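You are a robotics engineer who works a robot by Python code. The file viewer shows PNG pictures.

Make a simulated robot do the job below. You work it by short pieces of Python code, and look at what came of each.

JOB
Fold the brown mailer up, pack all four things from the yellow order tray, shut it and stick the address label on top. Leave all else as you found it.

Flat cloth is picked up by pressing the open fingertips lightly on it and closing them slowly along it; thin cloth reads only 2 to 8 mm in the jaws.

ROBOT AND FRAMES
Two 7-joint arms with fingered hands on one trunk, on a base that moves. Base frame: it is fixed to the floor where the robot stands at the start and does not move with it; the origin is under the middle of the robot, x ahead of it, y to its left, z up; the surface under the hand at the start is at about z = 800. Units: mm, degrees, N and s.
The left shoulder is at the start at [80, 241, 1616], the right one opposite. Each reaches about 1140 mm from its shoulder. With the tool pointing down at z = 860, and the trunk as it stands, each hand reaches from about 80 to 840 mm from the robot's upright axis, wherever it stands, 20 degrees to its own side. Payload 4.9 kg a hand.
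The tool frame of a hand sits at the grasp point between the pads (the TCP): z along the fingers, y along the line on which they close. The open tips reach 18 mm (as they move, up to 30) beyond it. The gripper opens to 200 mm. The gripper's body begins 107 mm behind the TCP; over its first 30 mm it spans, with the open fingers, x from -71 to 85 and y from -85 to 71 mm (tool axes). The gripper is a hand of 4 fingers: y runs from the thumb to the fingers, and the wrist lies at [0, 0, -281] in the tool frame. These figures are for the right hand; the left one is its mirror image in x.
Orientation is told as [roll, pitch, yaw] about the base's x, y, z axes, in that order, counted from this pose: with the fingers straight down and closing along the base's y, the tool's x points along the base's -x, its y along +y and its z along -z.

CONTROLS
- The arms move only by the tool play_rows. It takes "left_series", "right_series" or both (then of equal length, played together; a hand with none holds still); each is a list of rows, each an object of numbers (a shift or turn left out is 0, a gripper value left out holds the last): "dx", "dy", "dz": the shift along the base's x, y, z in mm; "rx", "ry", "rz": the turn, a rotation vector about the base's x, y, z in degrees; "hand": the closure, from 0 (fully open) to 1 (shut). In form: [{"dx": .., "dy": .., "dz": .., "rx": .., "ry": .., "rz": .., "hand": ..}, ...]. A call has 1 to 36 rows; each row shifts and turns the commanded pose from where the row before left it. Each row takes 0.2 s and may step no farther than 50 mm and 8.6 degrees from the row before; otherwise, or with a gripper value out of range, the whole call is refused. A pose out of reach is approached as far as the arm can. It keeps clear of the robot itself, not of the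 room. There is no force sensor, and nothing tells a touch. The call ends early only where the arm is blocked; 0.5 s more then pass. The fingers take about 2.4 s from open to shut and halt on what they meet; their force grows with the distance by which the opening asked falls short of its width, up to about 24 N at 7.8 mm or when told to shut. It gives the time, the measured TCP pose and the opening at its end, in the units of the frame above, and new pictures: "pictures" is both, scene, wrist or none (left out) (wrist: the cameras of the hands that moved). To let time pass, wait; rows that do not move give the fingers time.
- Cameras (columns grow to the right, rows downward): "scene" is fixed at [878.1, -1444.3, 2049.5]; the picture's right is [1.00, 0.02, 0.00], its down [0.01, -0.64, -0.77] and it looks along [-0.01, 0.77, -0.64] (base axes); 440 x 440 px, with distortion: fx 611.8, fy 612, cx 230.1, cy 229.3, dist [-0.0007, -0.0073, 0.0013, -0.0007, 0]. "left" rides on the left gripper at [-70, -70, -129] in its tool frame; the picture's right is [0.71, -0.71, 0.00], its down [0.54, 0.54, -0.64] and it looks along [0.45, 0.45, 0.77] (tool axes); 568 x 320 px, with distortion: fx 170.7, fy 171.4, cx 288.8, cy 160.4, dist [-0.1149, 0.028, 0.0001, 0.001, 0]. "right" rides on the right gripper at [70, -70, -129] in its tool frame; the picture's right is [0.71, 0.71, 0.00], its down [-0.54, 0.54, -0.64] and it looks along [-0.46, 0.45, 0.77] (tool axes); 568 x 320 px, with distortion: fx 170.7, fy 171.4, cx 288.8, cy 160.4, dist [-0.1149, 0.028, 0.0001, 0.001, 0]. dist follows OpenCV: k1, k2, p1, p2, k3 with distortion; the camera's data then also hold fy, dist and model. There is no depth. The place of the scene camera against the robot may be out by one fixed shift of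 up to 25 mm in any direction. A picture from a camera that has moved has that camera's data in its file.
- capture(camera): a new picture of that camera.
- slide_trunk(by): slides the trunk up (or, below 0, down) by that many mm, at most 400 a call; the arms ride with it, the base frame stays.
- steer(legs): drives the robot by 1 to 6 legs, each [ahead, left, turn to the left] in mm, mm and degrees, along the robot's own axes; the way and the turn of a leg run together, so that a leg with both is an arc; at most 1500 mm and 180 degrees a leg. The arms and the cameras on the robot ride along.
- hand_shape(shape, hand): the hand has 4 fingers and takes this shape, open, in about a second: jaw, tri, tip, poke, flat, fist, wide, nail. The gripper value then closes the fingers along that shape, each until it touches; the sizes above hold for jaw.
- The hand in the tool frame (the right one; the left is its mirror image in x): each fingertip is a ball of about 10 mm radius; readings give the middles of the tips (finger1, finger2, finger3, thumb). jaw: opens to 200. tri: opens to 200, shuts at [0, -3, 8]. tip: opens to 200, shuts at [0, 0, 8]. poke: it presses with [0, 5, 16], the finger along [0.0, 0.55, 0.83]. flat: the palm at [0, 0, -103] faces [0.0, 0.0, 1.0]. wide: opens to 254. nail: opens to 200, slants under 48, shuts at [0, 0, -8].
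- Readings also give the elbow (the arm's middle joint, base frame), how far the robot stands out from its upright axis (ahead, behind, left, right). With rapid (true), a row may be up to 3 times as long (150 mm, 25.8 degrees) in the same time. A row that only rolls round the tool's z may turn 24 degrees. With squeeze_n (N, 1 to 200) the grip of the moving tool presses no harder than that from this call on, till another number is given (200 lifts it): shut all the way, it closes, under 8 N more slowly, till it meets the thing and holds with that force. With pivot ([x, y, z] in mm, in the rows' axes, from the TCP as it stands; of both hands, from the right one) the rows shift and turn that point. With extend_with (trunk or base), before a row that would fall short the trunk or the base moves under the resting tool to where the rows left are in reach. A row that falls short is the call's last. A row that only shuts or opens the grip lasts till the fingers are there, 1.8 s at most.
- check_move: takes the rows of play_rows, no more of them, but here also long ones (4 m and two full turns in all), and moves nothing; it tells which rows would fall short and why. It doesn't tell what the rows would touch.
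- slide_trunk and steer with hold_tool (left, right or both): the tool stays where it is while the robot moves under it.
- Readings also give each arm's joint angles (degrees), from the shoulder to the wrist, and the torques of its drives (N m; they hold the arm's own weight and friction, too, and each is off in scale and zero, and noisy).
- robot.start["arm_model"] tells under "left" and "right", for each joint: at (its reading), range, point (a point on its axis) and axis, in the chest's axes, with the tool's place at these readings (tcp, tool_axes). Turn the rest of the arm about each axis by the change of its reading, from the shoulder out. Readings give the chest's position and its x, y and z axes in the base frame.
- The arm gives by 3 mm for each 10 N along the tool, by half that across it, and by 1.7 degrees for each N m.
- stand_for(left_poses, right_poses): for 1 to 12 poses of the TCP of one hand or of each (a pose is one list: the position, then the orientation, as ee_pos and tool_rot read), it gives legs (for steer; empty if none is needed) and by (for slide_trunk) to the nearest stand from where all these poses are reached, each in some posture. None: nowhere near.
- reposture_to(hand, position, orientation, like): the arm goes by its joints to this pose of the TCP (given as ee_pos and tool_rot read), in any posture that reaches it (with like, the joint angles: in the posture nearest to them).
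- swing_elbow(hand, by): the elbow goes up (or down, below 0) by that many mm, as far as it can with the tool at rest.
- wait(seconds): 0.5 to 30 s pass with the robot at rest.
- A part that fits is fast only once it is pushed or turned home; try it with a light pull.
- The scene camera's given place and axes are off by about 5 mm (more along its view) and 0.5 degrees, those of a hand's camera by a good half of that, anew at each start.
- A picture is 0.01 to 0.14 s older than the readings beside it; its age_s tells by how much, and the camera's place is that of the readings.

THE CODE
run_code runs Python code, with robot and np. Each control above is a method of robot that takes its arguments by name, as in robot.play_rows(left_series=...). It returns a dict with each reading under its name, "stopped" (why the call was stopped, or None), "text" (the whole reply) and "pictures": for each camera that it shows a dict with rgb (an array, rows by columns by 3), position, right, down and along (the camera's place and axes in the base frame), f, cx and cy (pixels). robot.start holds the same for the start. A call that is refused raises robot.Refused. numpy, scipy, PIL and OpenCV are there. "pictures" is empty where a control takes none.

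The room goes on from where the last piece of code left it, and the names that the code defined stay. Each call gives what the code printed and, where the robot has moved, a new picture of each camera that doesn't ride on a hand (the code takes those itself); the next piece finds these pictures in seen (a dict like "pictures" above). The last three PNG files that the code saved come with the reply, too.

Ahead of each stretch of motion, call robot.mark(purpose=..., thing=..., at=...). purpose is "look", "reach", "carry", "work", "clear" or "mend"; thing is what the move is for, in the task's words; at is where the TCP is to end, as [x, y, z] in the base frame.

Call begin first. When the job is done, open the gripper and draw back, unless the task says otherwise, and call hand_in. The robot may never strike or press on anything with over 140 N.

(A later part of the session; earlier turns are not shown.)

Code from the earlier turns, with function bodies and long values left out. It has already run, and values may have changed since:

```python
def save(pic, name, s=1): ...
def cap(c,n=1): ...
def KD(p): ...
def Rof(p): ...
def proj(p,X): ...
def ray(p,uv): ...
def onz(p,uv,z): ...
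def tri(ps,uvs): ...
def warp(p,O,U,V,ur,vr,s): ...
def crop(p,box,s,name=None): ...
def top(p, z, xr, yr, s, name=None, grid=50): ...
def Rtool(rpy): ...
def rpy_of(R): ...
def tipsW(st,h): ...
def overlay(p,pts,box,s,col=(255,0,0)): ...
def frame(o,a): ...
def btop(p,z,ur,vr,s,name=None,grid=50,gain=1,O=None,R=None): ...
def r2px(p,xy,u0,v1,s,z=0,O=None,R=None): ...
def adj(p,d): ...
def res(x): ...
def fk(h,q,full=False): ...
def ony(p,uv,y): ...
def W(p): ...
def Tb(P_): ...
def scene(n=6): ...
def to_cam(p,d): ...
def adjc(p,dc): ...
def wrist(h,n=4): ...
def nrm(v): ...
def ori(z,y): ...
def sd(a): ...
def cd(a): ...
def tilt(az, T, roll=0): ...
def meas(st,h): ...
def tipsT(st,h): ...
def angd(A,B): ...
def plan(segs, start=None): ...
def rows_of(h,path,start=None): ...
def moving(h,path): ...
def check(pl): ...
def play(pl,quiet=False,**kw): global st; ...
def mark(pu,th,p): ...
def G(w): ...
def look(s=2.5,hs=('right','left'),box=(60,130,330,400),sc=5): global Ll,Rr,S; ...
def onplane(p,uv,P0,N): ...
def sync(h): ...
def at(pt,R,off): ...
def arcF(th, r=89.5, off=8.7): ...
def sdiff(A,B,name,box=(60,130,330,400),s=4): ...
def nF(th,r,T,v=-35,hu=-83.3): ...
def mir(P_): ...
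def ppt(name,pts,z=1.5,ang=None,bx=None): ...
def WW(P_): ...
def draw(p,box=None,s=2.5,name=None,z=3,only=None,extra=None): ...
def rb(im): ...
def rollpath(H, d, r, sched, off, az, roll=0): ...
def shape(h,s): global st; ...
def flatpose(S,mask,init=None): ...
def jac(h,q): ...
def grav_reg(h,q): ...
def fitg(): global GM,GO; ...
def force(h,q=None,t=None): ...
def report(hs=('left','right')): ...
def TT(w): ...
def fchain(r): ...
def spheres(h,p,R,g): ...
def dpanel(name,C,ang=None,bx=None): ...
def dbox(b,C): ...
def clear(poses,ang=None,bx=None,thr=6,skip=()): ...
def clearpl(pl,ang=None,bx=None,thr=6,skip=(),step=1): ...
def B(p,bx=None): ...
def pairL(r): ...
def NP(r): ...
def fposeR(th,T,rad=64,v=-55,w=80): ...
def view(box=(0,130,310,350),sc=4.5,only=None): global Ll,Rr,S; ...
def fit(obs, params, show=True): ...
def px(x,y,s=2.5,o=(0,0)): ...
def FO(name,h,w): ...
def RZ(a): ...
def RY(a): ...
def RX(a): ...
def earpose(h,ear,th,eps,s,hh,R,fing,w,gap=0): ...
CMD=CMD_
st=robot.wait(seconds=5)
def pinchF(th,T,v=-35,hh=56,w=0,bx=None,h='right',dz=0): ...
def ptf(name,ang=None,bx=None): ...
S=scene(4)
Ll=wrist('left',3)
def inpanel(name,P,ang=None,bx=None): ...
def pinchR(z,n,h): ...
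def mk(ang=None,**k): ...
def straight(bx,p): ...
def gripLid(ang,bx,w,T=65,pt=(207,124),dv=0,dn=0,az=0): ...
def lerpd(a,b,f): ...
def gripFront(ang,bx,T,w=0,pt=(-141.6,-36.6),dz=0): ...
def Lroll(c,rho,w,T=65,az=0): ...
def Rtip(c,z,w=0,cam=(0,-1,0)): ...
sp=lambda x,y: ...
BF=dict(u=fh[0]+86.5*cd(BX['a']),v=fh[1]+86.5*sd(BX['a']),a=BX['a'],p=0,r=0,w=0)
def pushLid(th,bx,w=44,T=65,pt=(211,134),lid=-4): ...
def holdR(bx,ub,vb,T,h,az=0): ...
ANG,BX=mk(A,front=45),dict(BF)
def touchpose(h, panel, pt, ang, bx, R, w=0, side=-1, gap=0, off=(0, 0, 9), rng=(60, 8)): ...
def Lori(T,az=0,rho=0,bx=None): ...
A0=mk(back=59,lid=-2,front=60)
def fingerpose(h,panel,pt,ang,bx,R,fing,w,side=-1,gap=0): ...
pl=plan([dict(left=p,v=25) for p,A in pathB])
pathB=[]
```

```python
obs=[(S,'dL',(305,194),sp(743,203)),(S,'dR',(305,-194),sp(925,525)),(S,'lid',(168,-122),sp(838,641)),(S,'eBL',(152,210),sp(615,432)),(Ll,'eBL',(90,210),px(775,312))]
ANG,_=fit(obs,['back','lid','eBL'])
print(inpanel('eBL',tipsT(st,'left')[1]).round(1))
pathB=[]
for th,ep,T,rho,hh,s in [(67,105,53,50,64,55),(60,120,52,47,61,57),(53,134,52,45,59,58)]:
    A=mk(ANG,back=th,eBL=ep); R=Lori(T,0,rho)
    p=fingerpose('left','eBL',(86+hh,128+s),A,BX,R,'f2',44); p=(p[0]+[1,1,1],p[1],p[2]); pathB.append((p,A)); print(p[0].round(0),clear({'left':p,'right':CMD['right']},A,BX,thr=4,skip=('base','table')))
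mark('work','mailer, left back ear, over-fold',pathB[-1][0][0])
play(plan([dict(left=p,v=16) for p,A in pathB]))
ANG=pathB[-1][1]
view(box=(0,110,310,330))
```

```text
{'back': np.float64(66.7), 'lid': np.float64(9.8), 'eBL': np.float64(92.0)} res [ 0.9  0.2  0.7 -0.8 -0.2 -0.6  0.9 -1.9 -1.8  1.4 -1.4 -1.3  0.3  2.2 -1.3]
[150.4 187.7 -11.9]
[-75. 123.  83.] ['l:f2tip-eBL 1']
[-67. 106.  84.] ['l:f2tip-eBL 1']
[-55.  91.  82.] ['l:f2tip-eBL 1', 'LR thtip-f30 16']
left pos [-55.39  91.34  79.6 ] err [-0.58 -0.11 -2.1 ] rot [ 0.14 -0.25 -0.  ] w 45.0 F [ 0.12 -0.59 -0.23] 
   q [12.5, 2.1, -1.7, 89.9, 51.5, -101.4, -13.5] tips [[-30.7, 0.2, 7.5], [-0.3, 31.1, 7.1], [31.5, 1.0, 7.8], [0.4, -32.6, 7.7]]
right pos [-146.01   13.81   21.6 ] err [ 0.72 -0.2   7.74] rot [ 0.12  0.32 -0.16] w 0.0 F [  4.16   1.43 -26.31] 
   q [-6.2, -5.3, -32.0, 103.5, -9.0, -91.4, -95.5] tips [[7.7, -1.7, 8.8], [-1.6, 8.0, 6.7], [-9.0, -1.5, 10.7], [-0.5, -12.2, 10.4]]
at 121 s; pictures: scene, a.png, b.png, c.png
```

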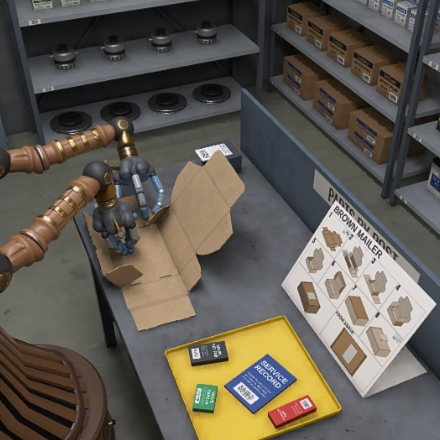

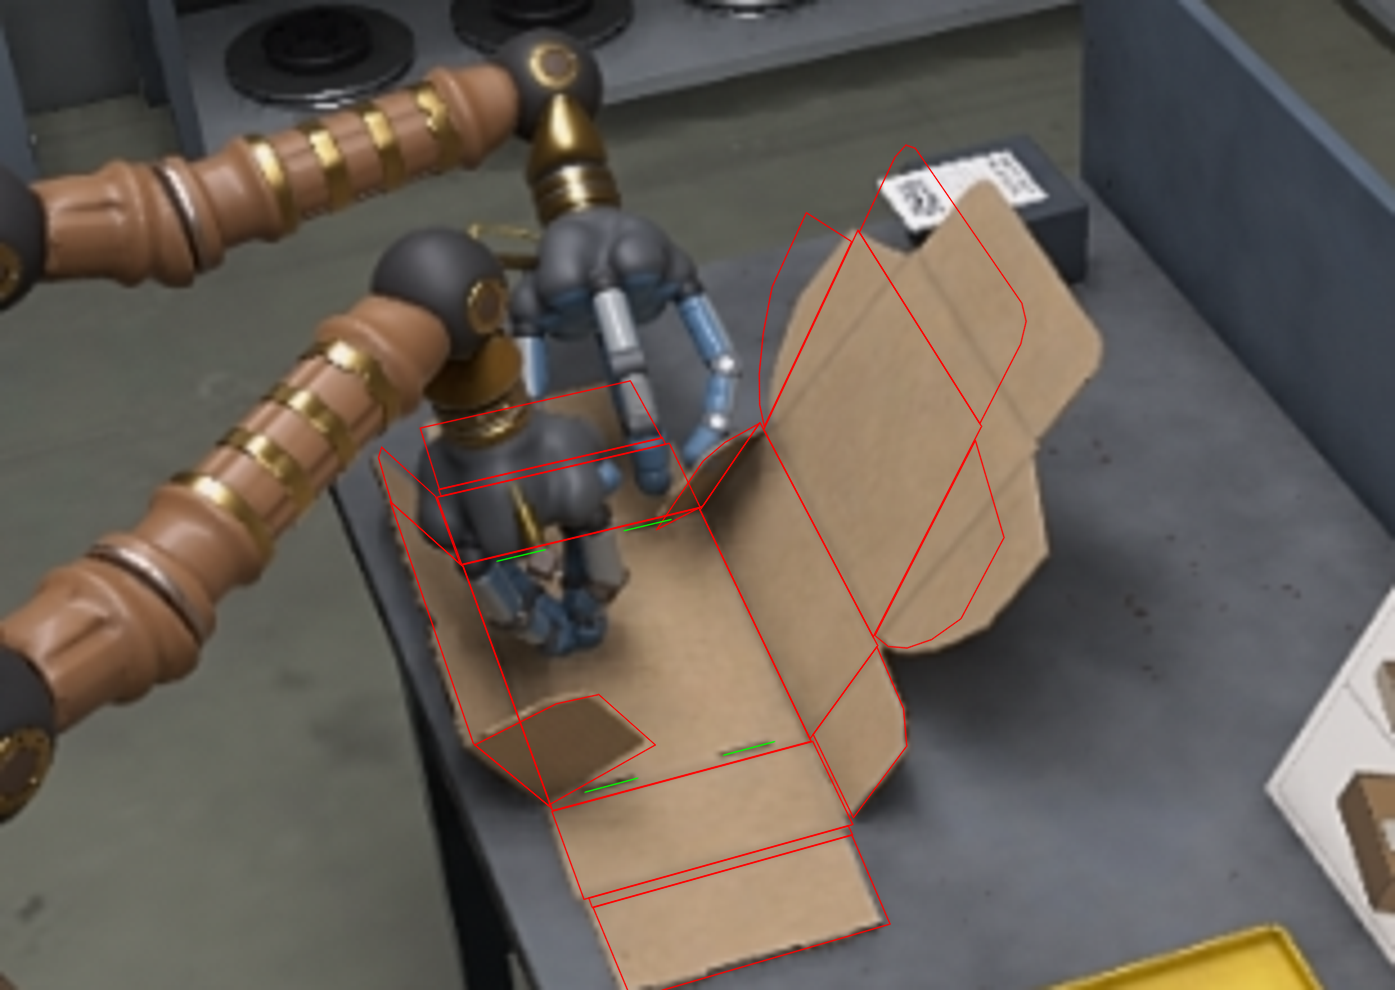

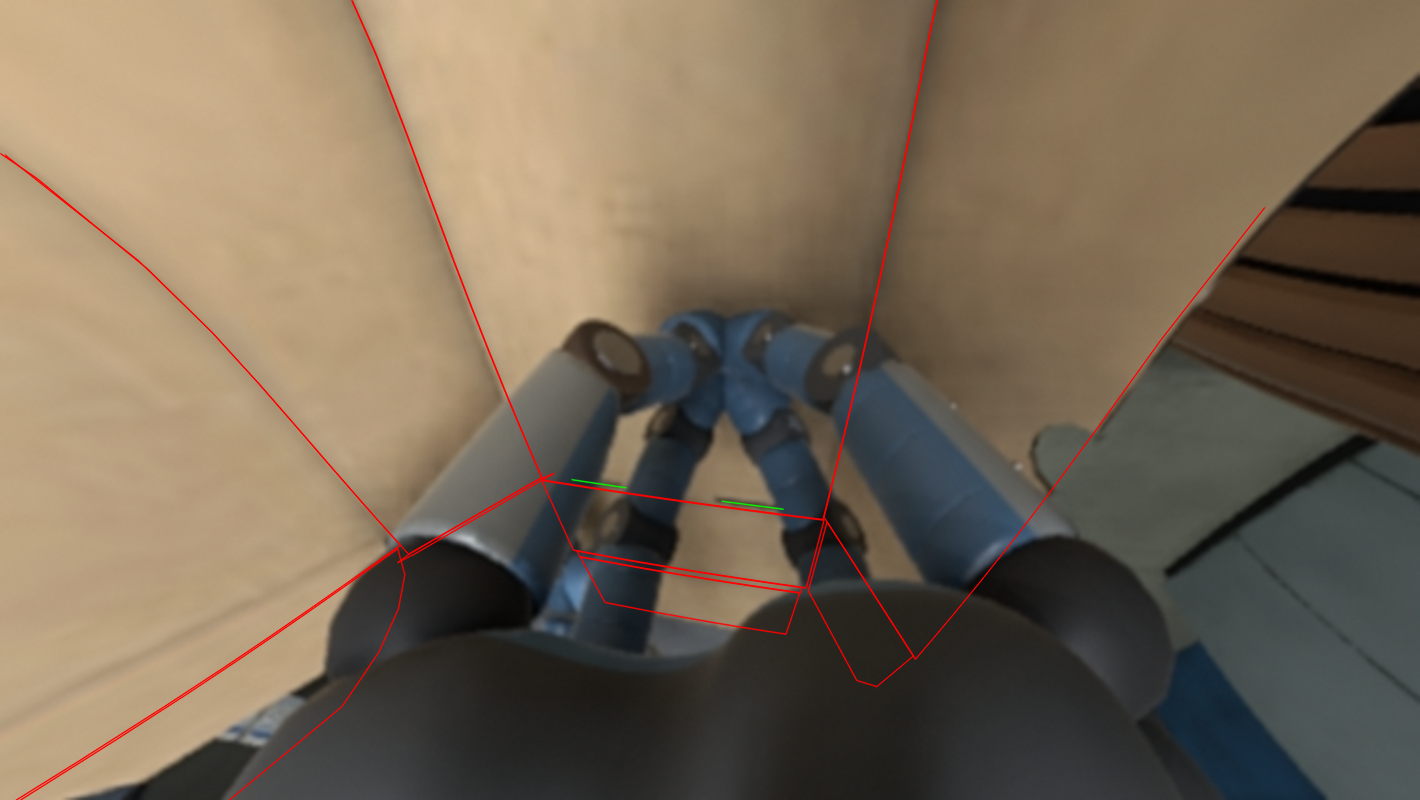

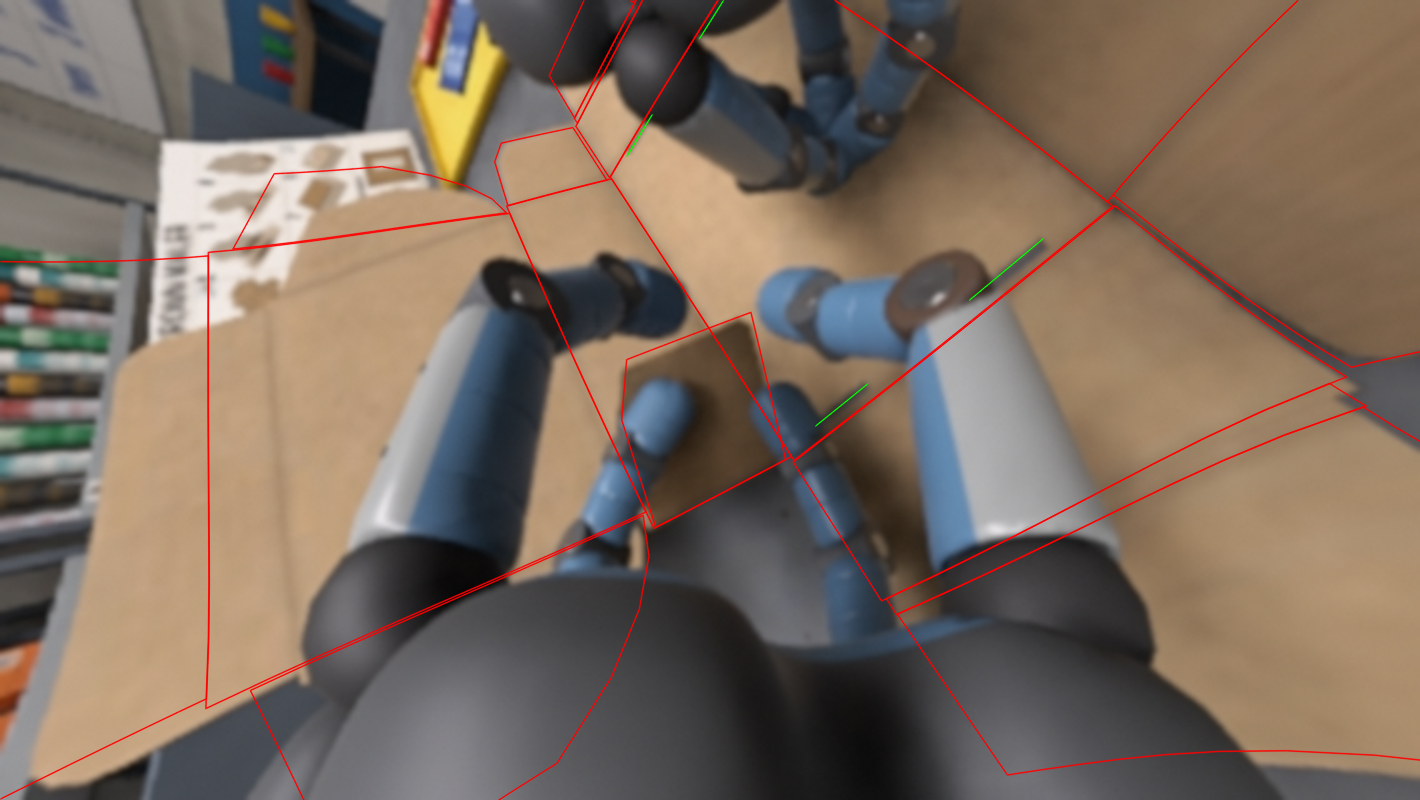

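```python
A0=mk(back=59,lid=-2,front=62,eBL=75)
def holdR2(bx,ub,vb,Tu,Tv,h):
    z=RZ(bx['a'])@nrm([np.tan(np.radians(Tu)),np.tan(np.radians(Tv)),-1]); R=pinchR(z,RZ(bx['a'])@np.array([0,-1.,0]),'right'); return (at(B([ub,vb,h],bx)+[0,1.5,0],R,[0,0,9]),R,1.0)
pathF=[]
for th,ep,T,rho,hh,s,az in [(60,0,60,30,72,100,10),(61,0,60,29,68,56,10),(75,0,60,15,65,54,8),(87,4,60,4,63,56,6),(83,30,58,12,62,58,4),(75,60,56,25,61,60,2),(66,90,54,35,60,60,0),(60,112,52,42,59,59,0),(53,136,52,45,58,58,0)]:
    A=mk(A0,front=th,eFL=ep); R=Lori(T,az,rho)
    p=fingerpose('left','eFL',(-86.5-hh,128+s),A,BX,R,'th',44,gap=5 if th<62 and ep==0 else 0); p=(p[0]+[1,1,2],p[1],p[2])
    pathF.append((p,A)); print(th,ep,p[0].round(0),clear({'left':p,'right':holdR2(BX,0,-25,3,12,14)},A,BX,thr=6,skip=('base',)))
Lo1=(np.array([-85,160,88.]),Lori(54,2,40),G(44)); Lo2=(np.array([-150,235,80.]),Lori(58,7,33),G(44))
Ha=holdR2(BX,-30,15,9,2,24); Hb=holdR2(BX,-2,-22,4,11,22); Hc=holdR2(BX,0,-25,3,12,5)
pl=plan([dict(left=Lo1,v=30),dict(left=Lo2,right=Ha,v=45),dict(left=pathF[0][0],right=Hb,v=35),dict(left=pathF[1][0],right=Hc,v=18)])
clearpl(pl,A0,BX,thr=4,skip=('base','table'))
pl2=plan([dict(left=p,v=28) for p,A in pathF[2:]],start={h:pl[h][-1] for h in pl})
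check({h:pl[h]+pl2[h] for h in pl})
```

```text
60 0 [-206.  237.   56.] ['l:f30-table 4', 'r:f1tip-table 2']
61 0 [-205.  193.   53.] ['l:f3tip-eFL 1', 'l:f30-table 1', 'r:f1tip-table 2']
75 0 [-189.  193.   54.] ['l:f3tip-eFL -2', 'r:f1tip-table 2']
87 4 [-175.  196.   52.] ['l:thtip-eFL -1', 'r:f1tip-table 2']
83 30 [-149.  192.   58.] ['l:thtip-eFL -0', 'r:f1tip-table 2']
75 60 [-129.  171.   72.] ['l:thtip-eFL 0', 'r:f1tip-table 2']
66 90 [-127.  138.   86.] ['l:thtip-eFL 1', 'r:f1tip-table 2']
60 112 [-137.  112.   91.] ['l:thtip-eFL 2', 'r:f1tip-table 2']
53 136 [-155.   90.   87.] ['l:thtip-eFL 2', 'r:f1tip-table 2']
0 ['l:f3tip-eBL -8']
1 ['l:f2tip-eBL -10']
10 ['l:f3tip-eFL 2']
left 26 rows: every row is in reach
left fingertips at the last pose, as now bent (base frame): [[527.0, -12.0, 905.0], [553.0, 16.0, 883.0], [521.0, 27.0, 855.0], [493.0, -3.0, 877.0]]
right 26 rows: every row is in reach
right fingertips at the last pose, as now bent (base frame): [[613.0, -89.0, 804.0], [607.0, -77.0, 807.0], [618.0, -74.0, 805.0], [624.0, -86.0, 802.0]]
at 121 s; pictures: scene
```

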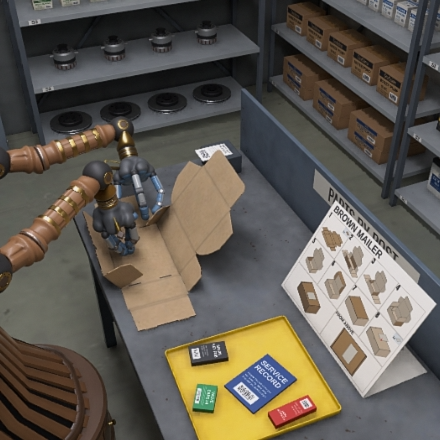

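```python
p0=(pathF[0][0][0]+[0,0,3],*pathF[0][0][1:])
mark('reach','mailer, left front ear',p0[0])
play(plan([dict(left=Lo1,v=30),dict(left=Lo2,right=Ha,v=45),dict(left=p0,right=Hb,v=35)]))
ANG=A0
view(box=(0,110,310,330))
```

```text
left pos [-205.85  234.73   57.7 ] err [ 0.37 -2.09 -1.22] rot [-0.16 -0.07 -0.1 ] w 45.2 F [-0.33  0.37  0.19] 
   q [26.5, -10.2, 13.4, 94.5, 55.9, -114.5, -11.3] tips [[-30.7, 0.2, 7.5], [-0.3, 31.1, 7.1], [31.9, -0.4, 8.5], [0.4, -32.6, 7.7]]
right pos [-114.32  -35.     29.3 ] err [-0.39 -0.76 -1.51] rot [0.12 0.22 0.16] w 0.0 F [-0.11 -0.58  1.18] 
   q [0.7, -5.7, -23.1, 105.0, 6.2, -91.7, -110.5] tips [[7.8, -1.2, 9.1], [-2.2, 9.3, 9.0], [-9.3, -0.1, 9.8], [0.1, -10.3, 9.3]]
at 123 s; pictures: scene, a.png, b.png, c.png
```

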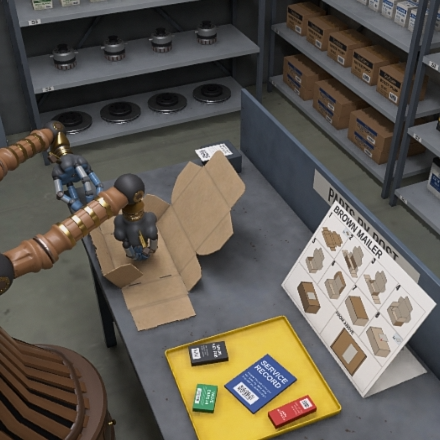

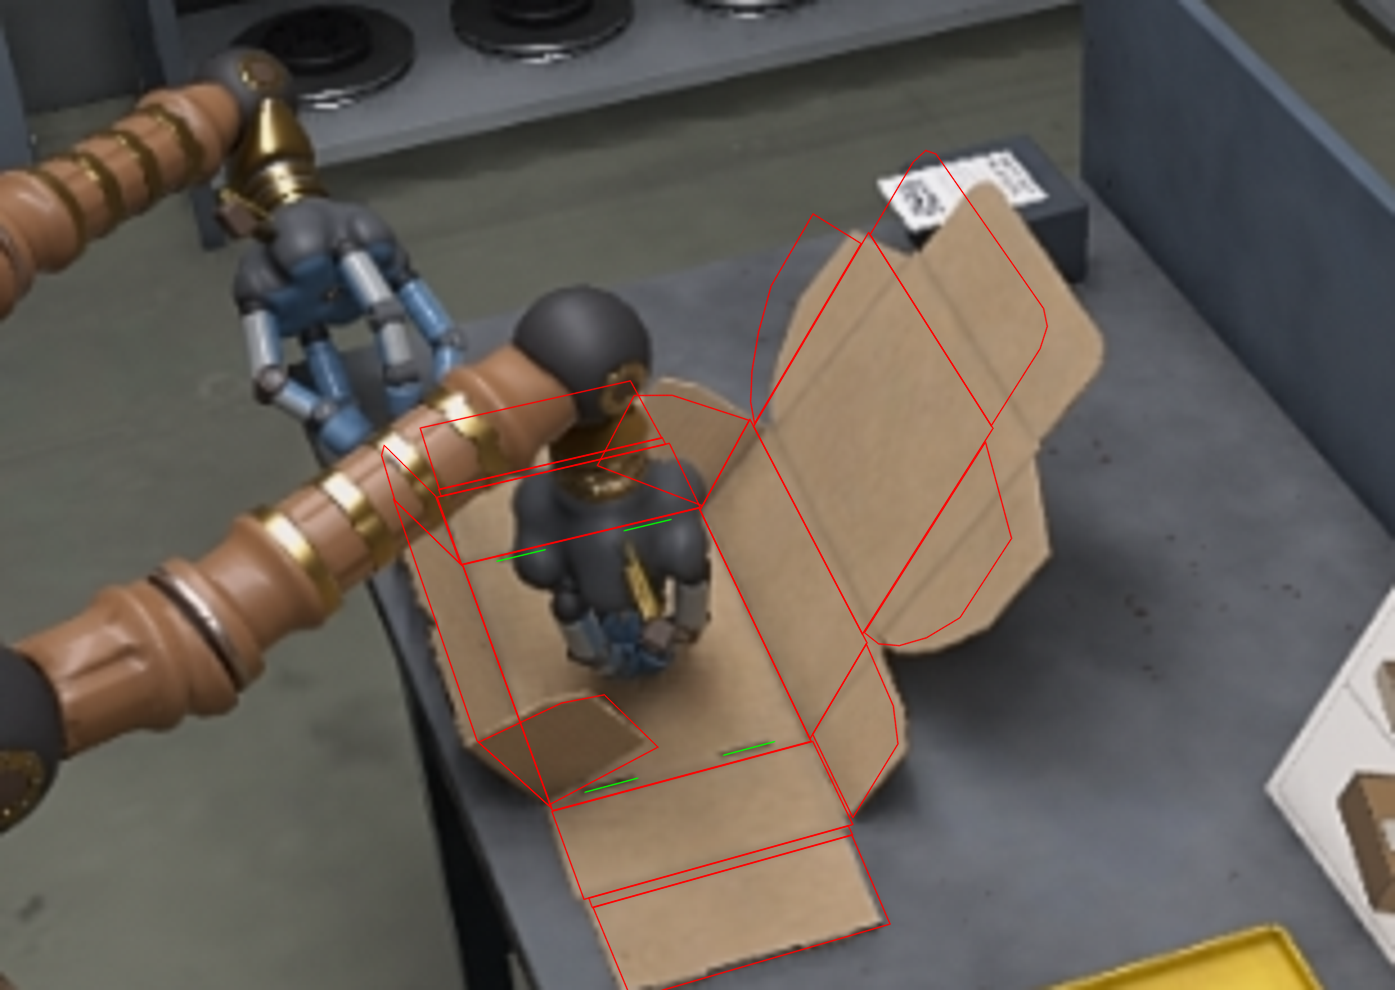

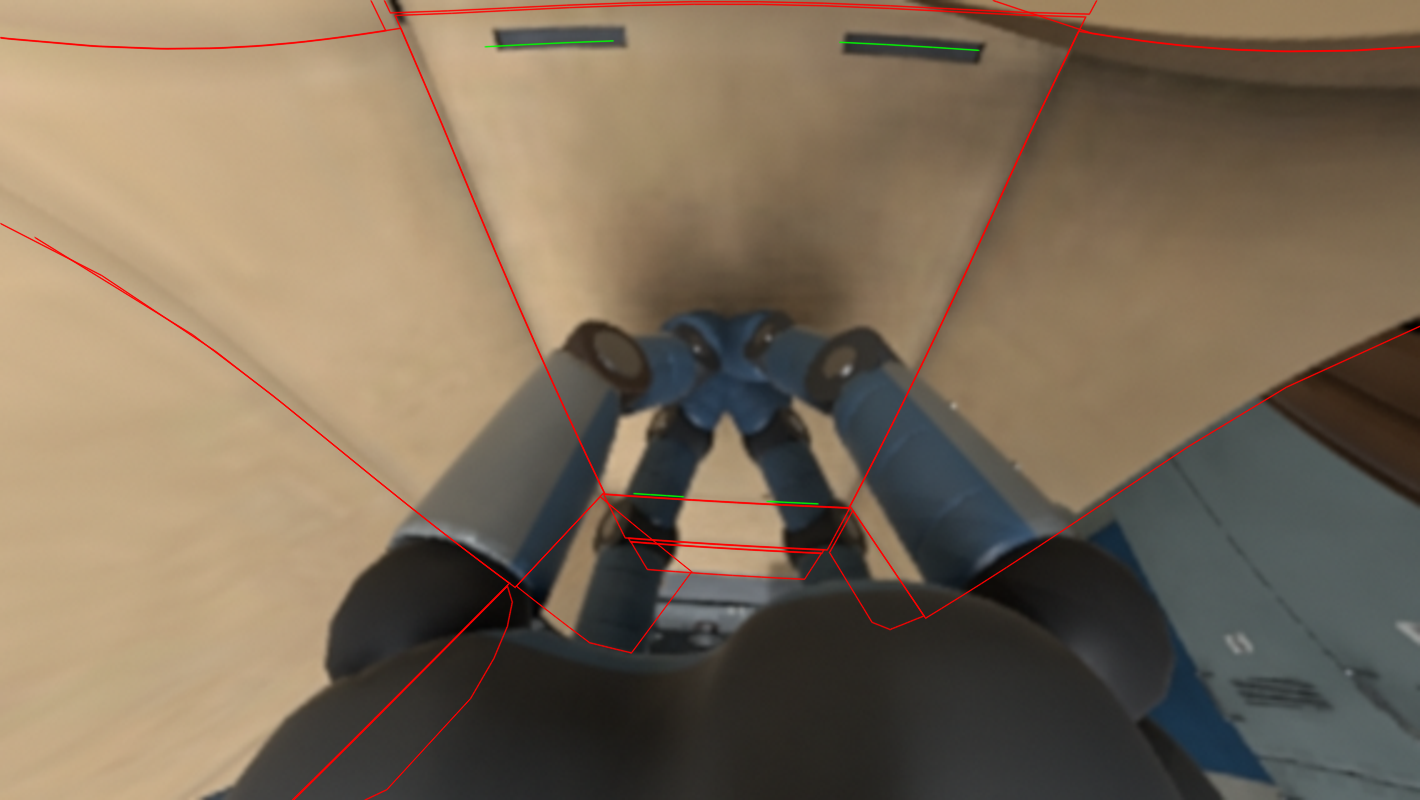

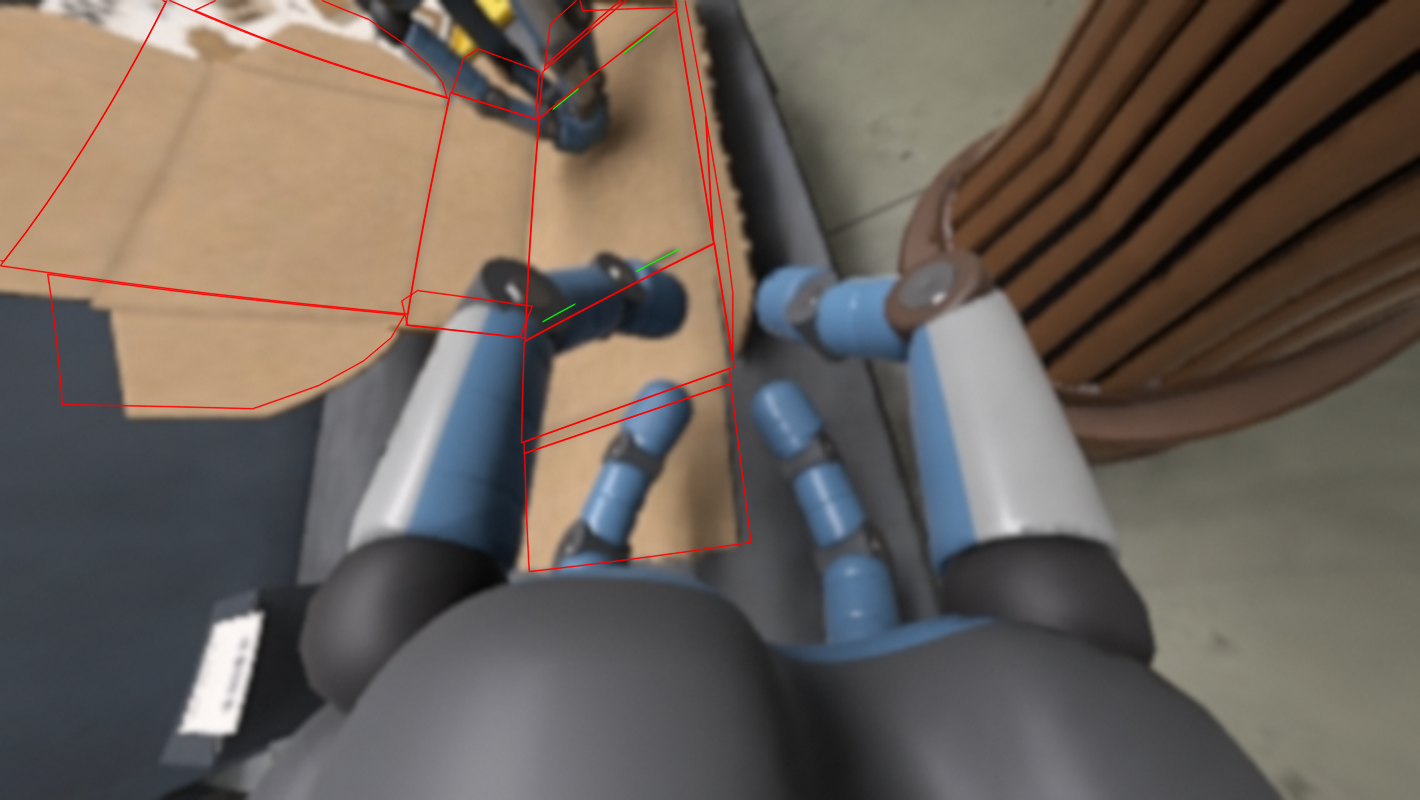

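```python
A0=mk(back=51,lid=-2,front=57,eBL=70)
pathF=[]
for th,ep,T,rho,hh,s,az,gap in [(57,0,59,30,71,58,10,3),(73,0,60,17,65,55,8,0),(85,4,60,5,62,57,6,0),(82,30,58,12,61,58,4,0),(75,60,56,25,60,60,2,0),(66,90,54,35,59,60,0,0),(59,112,52,42,58,59,0,0),(52,137,52,45,57,58,0,0)]:
    A=mk(A0,front=th,eFL=ep); R=Lori(T,az,rho)
    p=fingerpose('left','eFL',(-86.5-hh,128+s),A,BX,R,'th',44,gap=gap); p=(p[0]+[0,1,2],p[1],p[2]); pathF.append((p,A))
print(clear({'left':pathF[0][0]},pathF[0][1],thr=5))
mark('work','mailer, left front ear, fold in',pathF[-1][0][0])
play(plan([dict(left=pathF[0][0],right=Hc,n=3)]+[dict(left=p,v=26) for p,A in pathF[1:]]))
ANG=pathF[-1][1]
view(box=(0,110,310,330))
```

```text
['l:f3tip-eFL 2', 'l:f30-table 3']
left pos [-157.9    86.26   85.2 ] err [-0.39 -2.56 -0.87] rot [ 0.02  0.1  -0.2 ] w 44.8 F [-0.73  0.52  0.19] 
   q [17.8, -10.6, -3.7, 103.3, 50.7, -104.9, -14.9] tips [[-30.7, 0.2, 7.5], [-0.3, 31.1, 7.1], [31.9, -0.4, 8.5], [0.4, -32.6, 7.7]]
right pos [-110.37  -38.65   24.1 ] err [ 1.54 -1.16 10.31] rot [0.02 0.12 0.13] w 0.0 F [  5.34  -2.3  -25.19] 
   q [1.2, -5.1, -22.3, 103.4, 8.0, -91.2, -111.6] tips [[6.7, 0.6, 7.9], [-2.1, 11.6, 9.4], [-9.5, 1.5, 10.4], [-0.3, -8.1, 7.1]]
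at 127 s; pictures: scene, a.png, b.png, c.png
```

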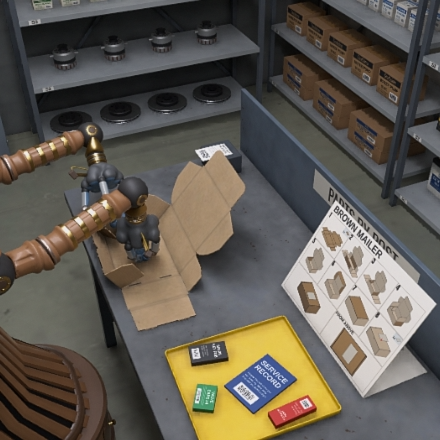

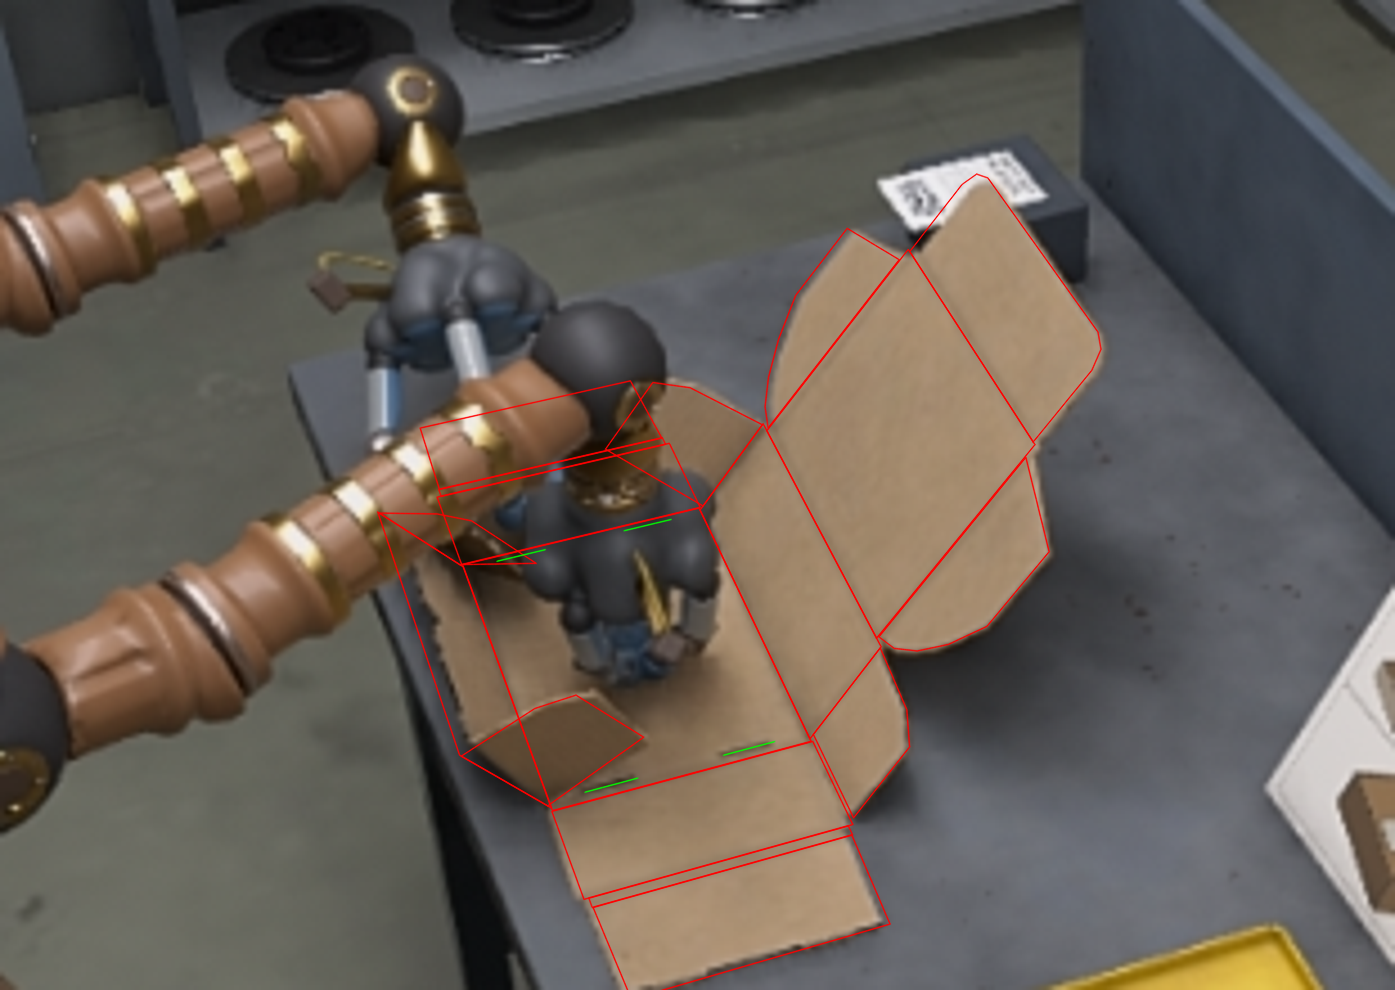

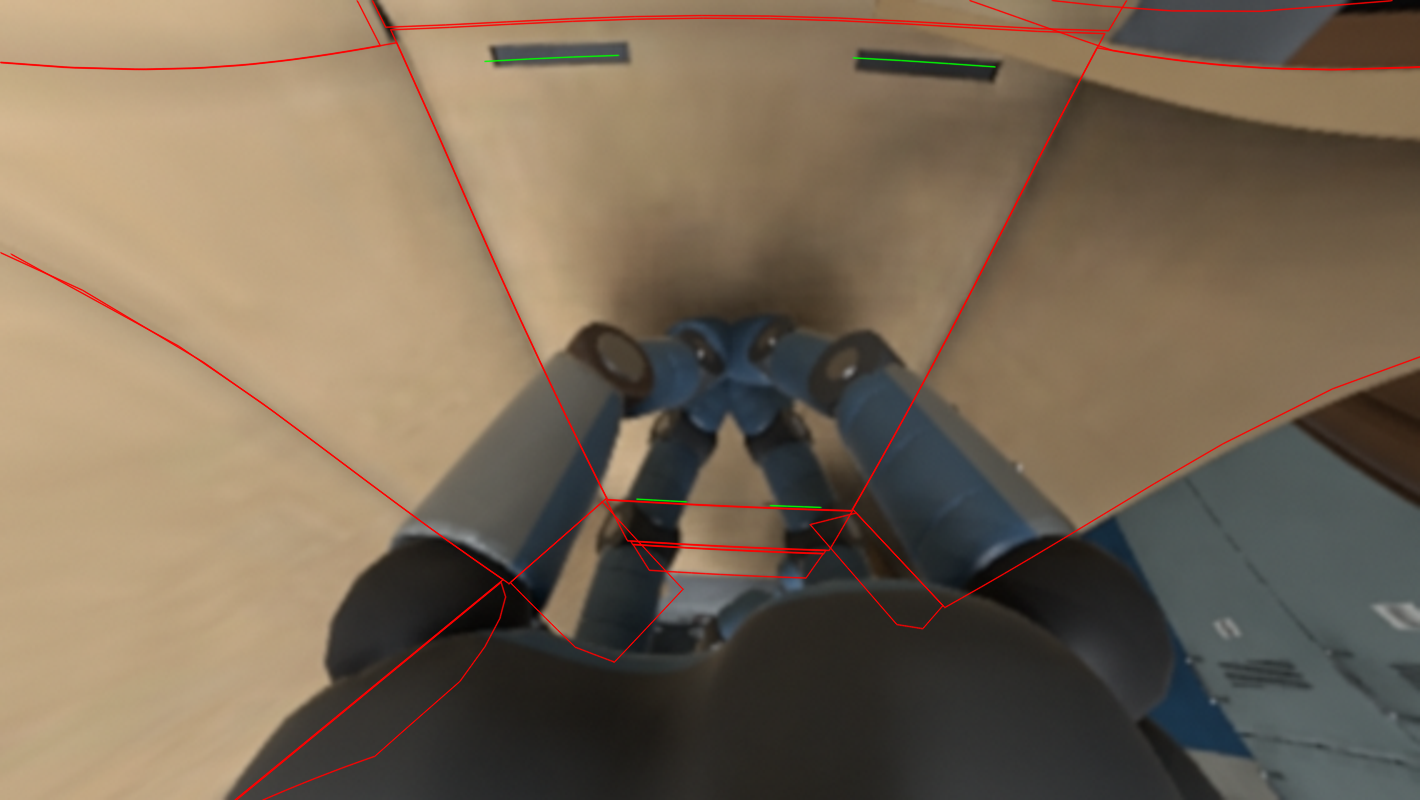

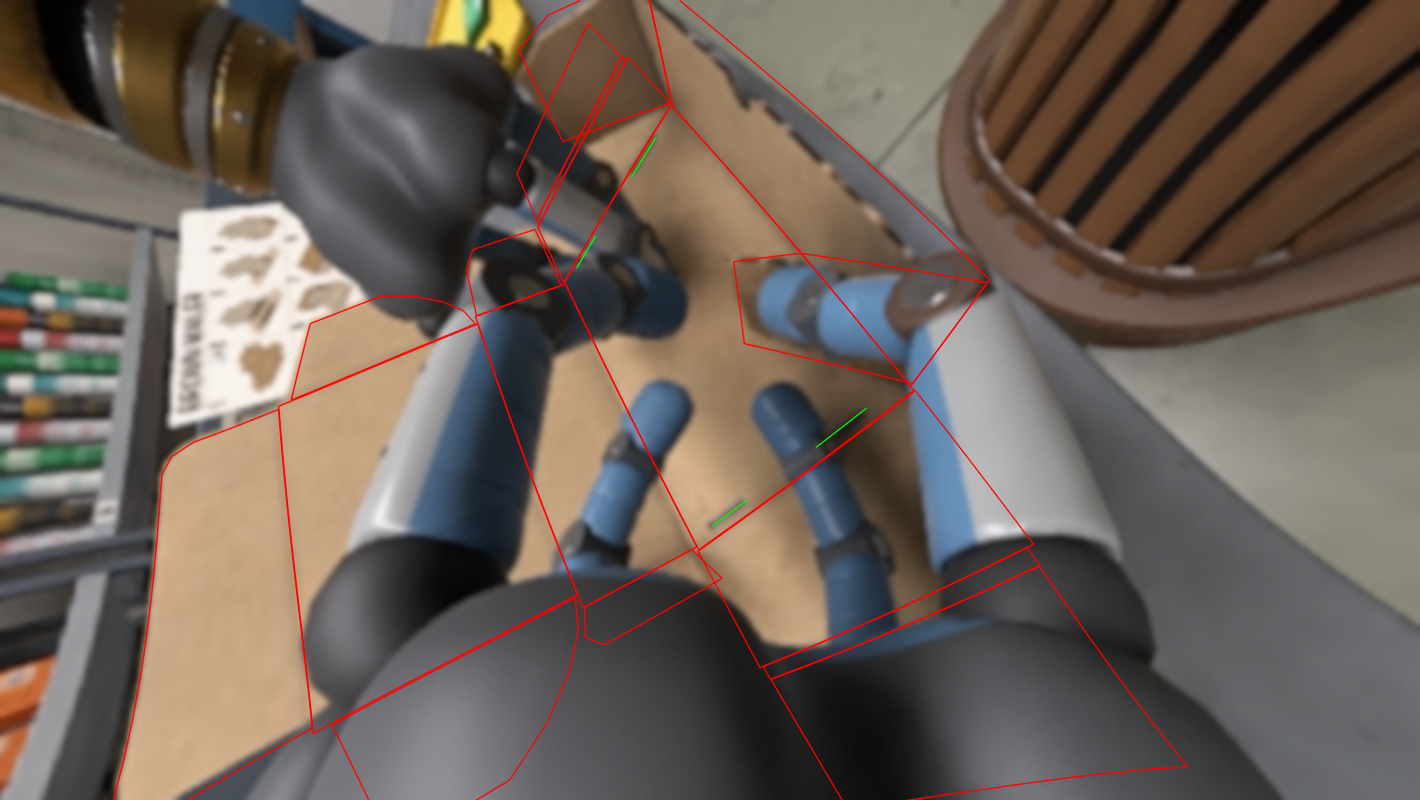

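```python
def Side(T,h='left',bx=None,az=0):
    a=(bx or BX)['a']+az; s=1 if h=='left' else -1
    return pinchR(RZ(a)@np.array([0,-s*sd(T),-cd(T)]),RZ(a)@np.array([0,-s*cd(T),sd(T)]),h)
def NPo(h,w): r=10+w/2; return np.array([r/2*(1 if h=='left' else -1),r/2,8.])   # outer (far from camera) pair
def NPi(h,w): r=10+w/2; return np.array([-r/2*(1 if h=='left' else -1),-r/2,8.])
ERR={'left':np.array([0.5,1.5,2.]),'right':np.array([0,1.,1.])}
def sidepose(h,u,v,w,T,op,pair='o',bx=None,az=0):
    R=Side(T,h,bx,az); c=B([u,v,w],bx)+ERR[h]
    return (at(c,R,NPo(h,op) if pair=='o' else NPi(h,op)),R,G(op))
A0=mk(back=51,lid=-2,front=58,eBL=70,eFL=76)
Lw=sidepose('left',-46,320,13,45,60)
print(Lw[0],clear({'left':Lw},A0,BX,thr=8))
def tipR(tha,hh,gap=0,vb=-22):
    R=holdR2(BX,0,0,14,8,0)[1]; A=mk(A0,back=tha)
    p,d,nm=touchpose('right','back',(86+hh,vb),A,BX,R,side=1,gap=gap); return (p[0]+ERR['right'],p[1],1.0),d,nm
for a_ in ((51,66,5),(51,66,0),(33,58,0)): print(tipR(*a_)[0][0].round(1),tipR(*a_)[1:])
Lo1=(np.array([-150,165,92.]),Lori(52,0,35),G(48)); Lo2=(Lw[0]+[0,-35,40],Side(46),G(60))
Ru=(CMD['right'][0]+[10,0,30],CMD['right'][1],1.0)
pl=plan([dict(left=Lo1,v=30),dict(left=Lo2,right=Ru,v=40),dict(left=Lw,right=tipR(51,66,6)[0],v=30)])
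clearpl(pl,A0,BX,thr=4,skip=('base','table')); check(pl)
```

```text
[-141.9   296.76   40.66] ['l:f2tip-table 4']
[ -3.5 -39.2  76.6] (np.float64(17.5), 'thtip')
[  0.4 -39.4  73.5] (np.float64(17.5), 'thtip')
[ 12.9 -40.   55.3] (np.float64(15.0), 'thtip')
0 ['l:f32-eFL -9']
1 ['l:thtip-eFL -9']
left 13 rows: every row is in reach
left fingertips at the last pose, as now bent (base frame): [[476.0, 196.0, 848.0], [465.0, 225.0, 817.0], [423.0, 209.0, 817.0], [435.0, 179.0, 849.0]]
right 13 rows: every row is in reach
right fingertips at the last pose, as now bent (base frame): [[710.0, -45.0, 867.0], [705.0, -33.0, 867.0], [716.0, -30.0, 870.0], [721.0, -42.0, 870.0]]
at 127 s; pictures: scene
```

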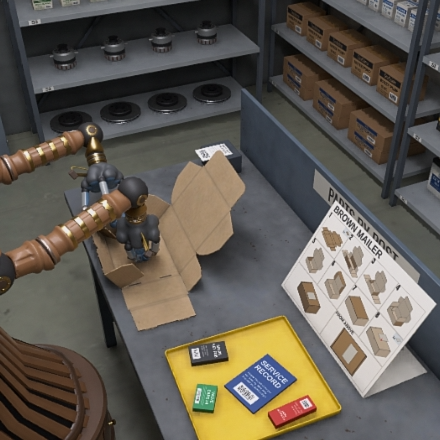

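```python
mark('reach','mailer, left side flap',Lw[0])
play(pl,quiet=True)
Rt=tipR(35,59)[0]
mark('work','mailer, tip it to free the side flap',Rt[0])
play(plan([dict(right=Rt,n=5)]))
ANG=mk(A0,back=45); BX=dict(BF,p=10)
view(box=(0,110,310,330))
```

```text
left pos [-141.74  297.81   38.3 ] err [ 0.16  1.05 -2.36] rot [ 0.05 -0.17 -0.02] w 60.1 F [-0.4  -0.32  0.13] 
   q [-65.0, -8.4, 92.1, 89.2, 49.3, -109.8, 22.6] tips [[-39.8, 0.2, 8.1], [-0.2, 39.6, 8.4], [40.1, 0.1, 7.8], [0.1, -40.2, 7.5]]
right pos [ 12.64 -40.43  56.8 ] err [ 0.48 -0.49 -0.48] rot [-0.02  0.66 -0.02] w 0.0 F [ 0.48  0.55 -0.  ] 
   q [-0.3, 5.4, -23.6, 96.9, 3.2, -86.3, -109.2] tips [[8.4, -0.2, 8.5], [-2.6, 10.1, 8.9], [-9.8, 0.7, 10.0], [0.6, -9.5, 8.8]]
at 133 s; pictures: scene, a.png, b.png, c.png
```

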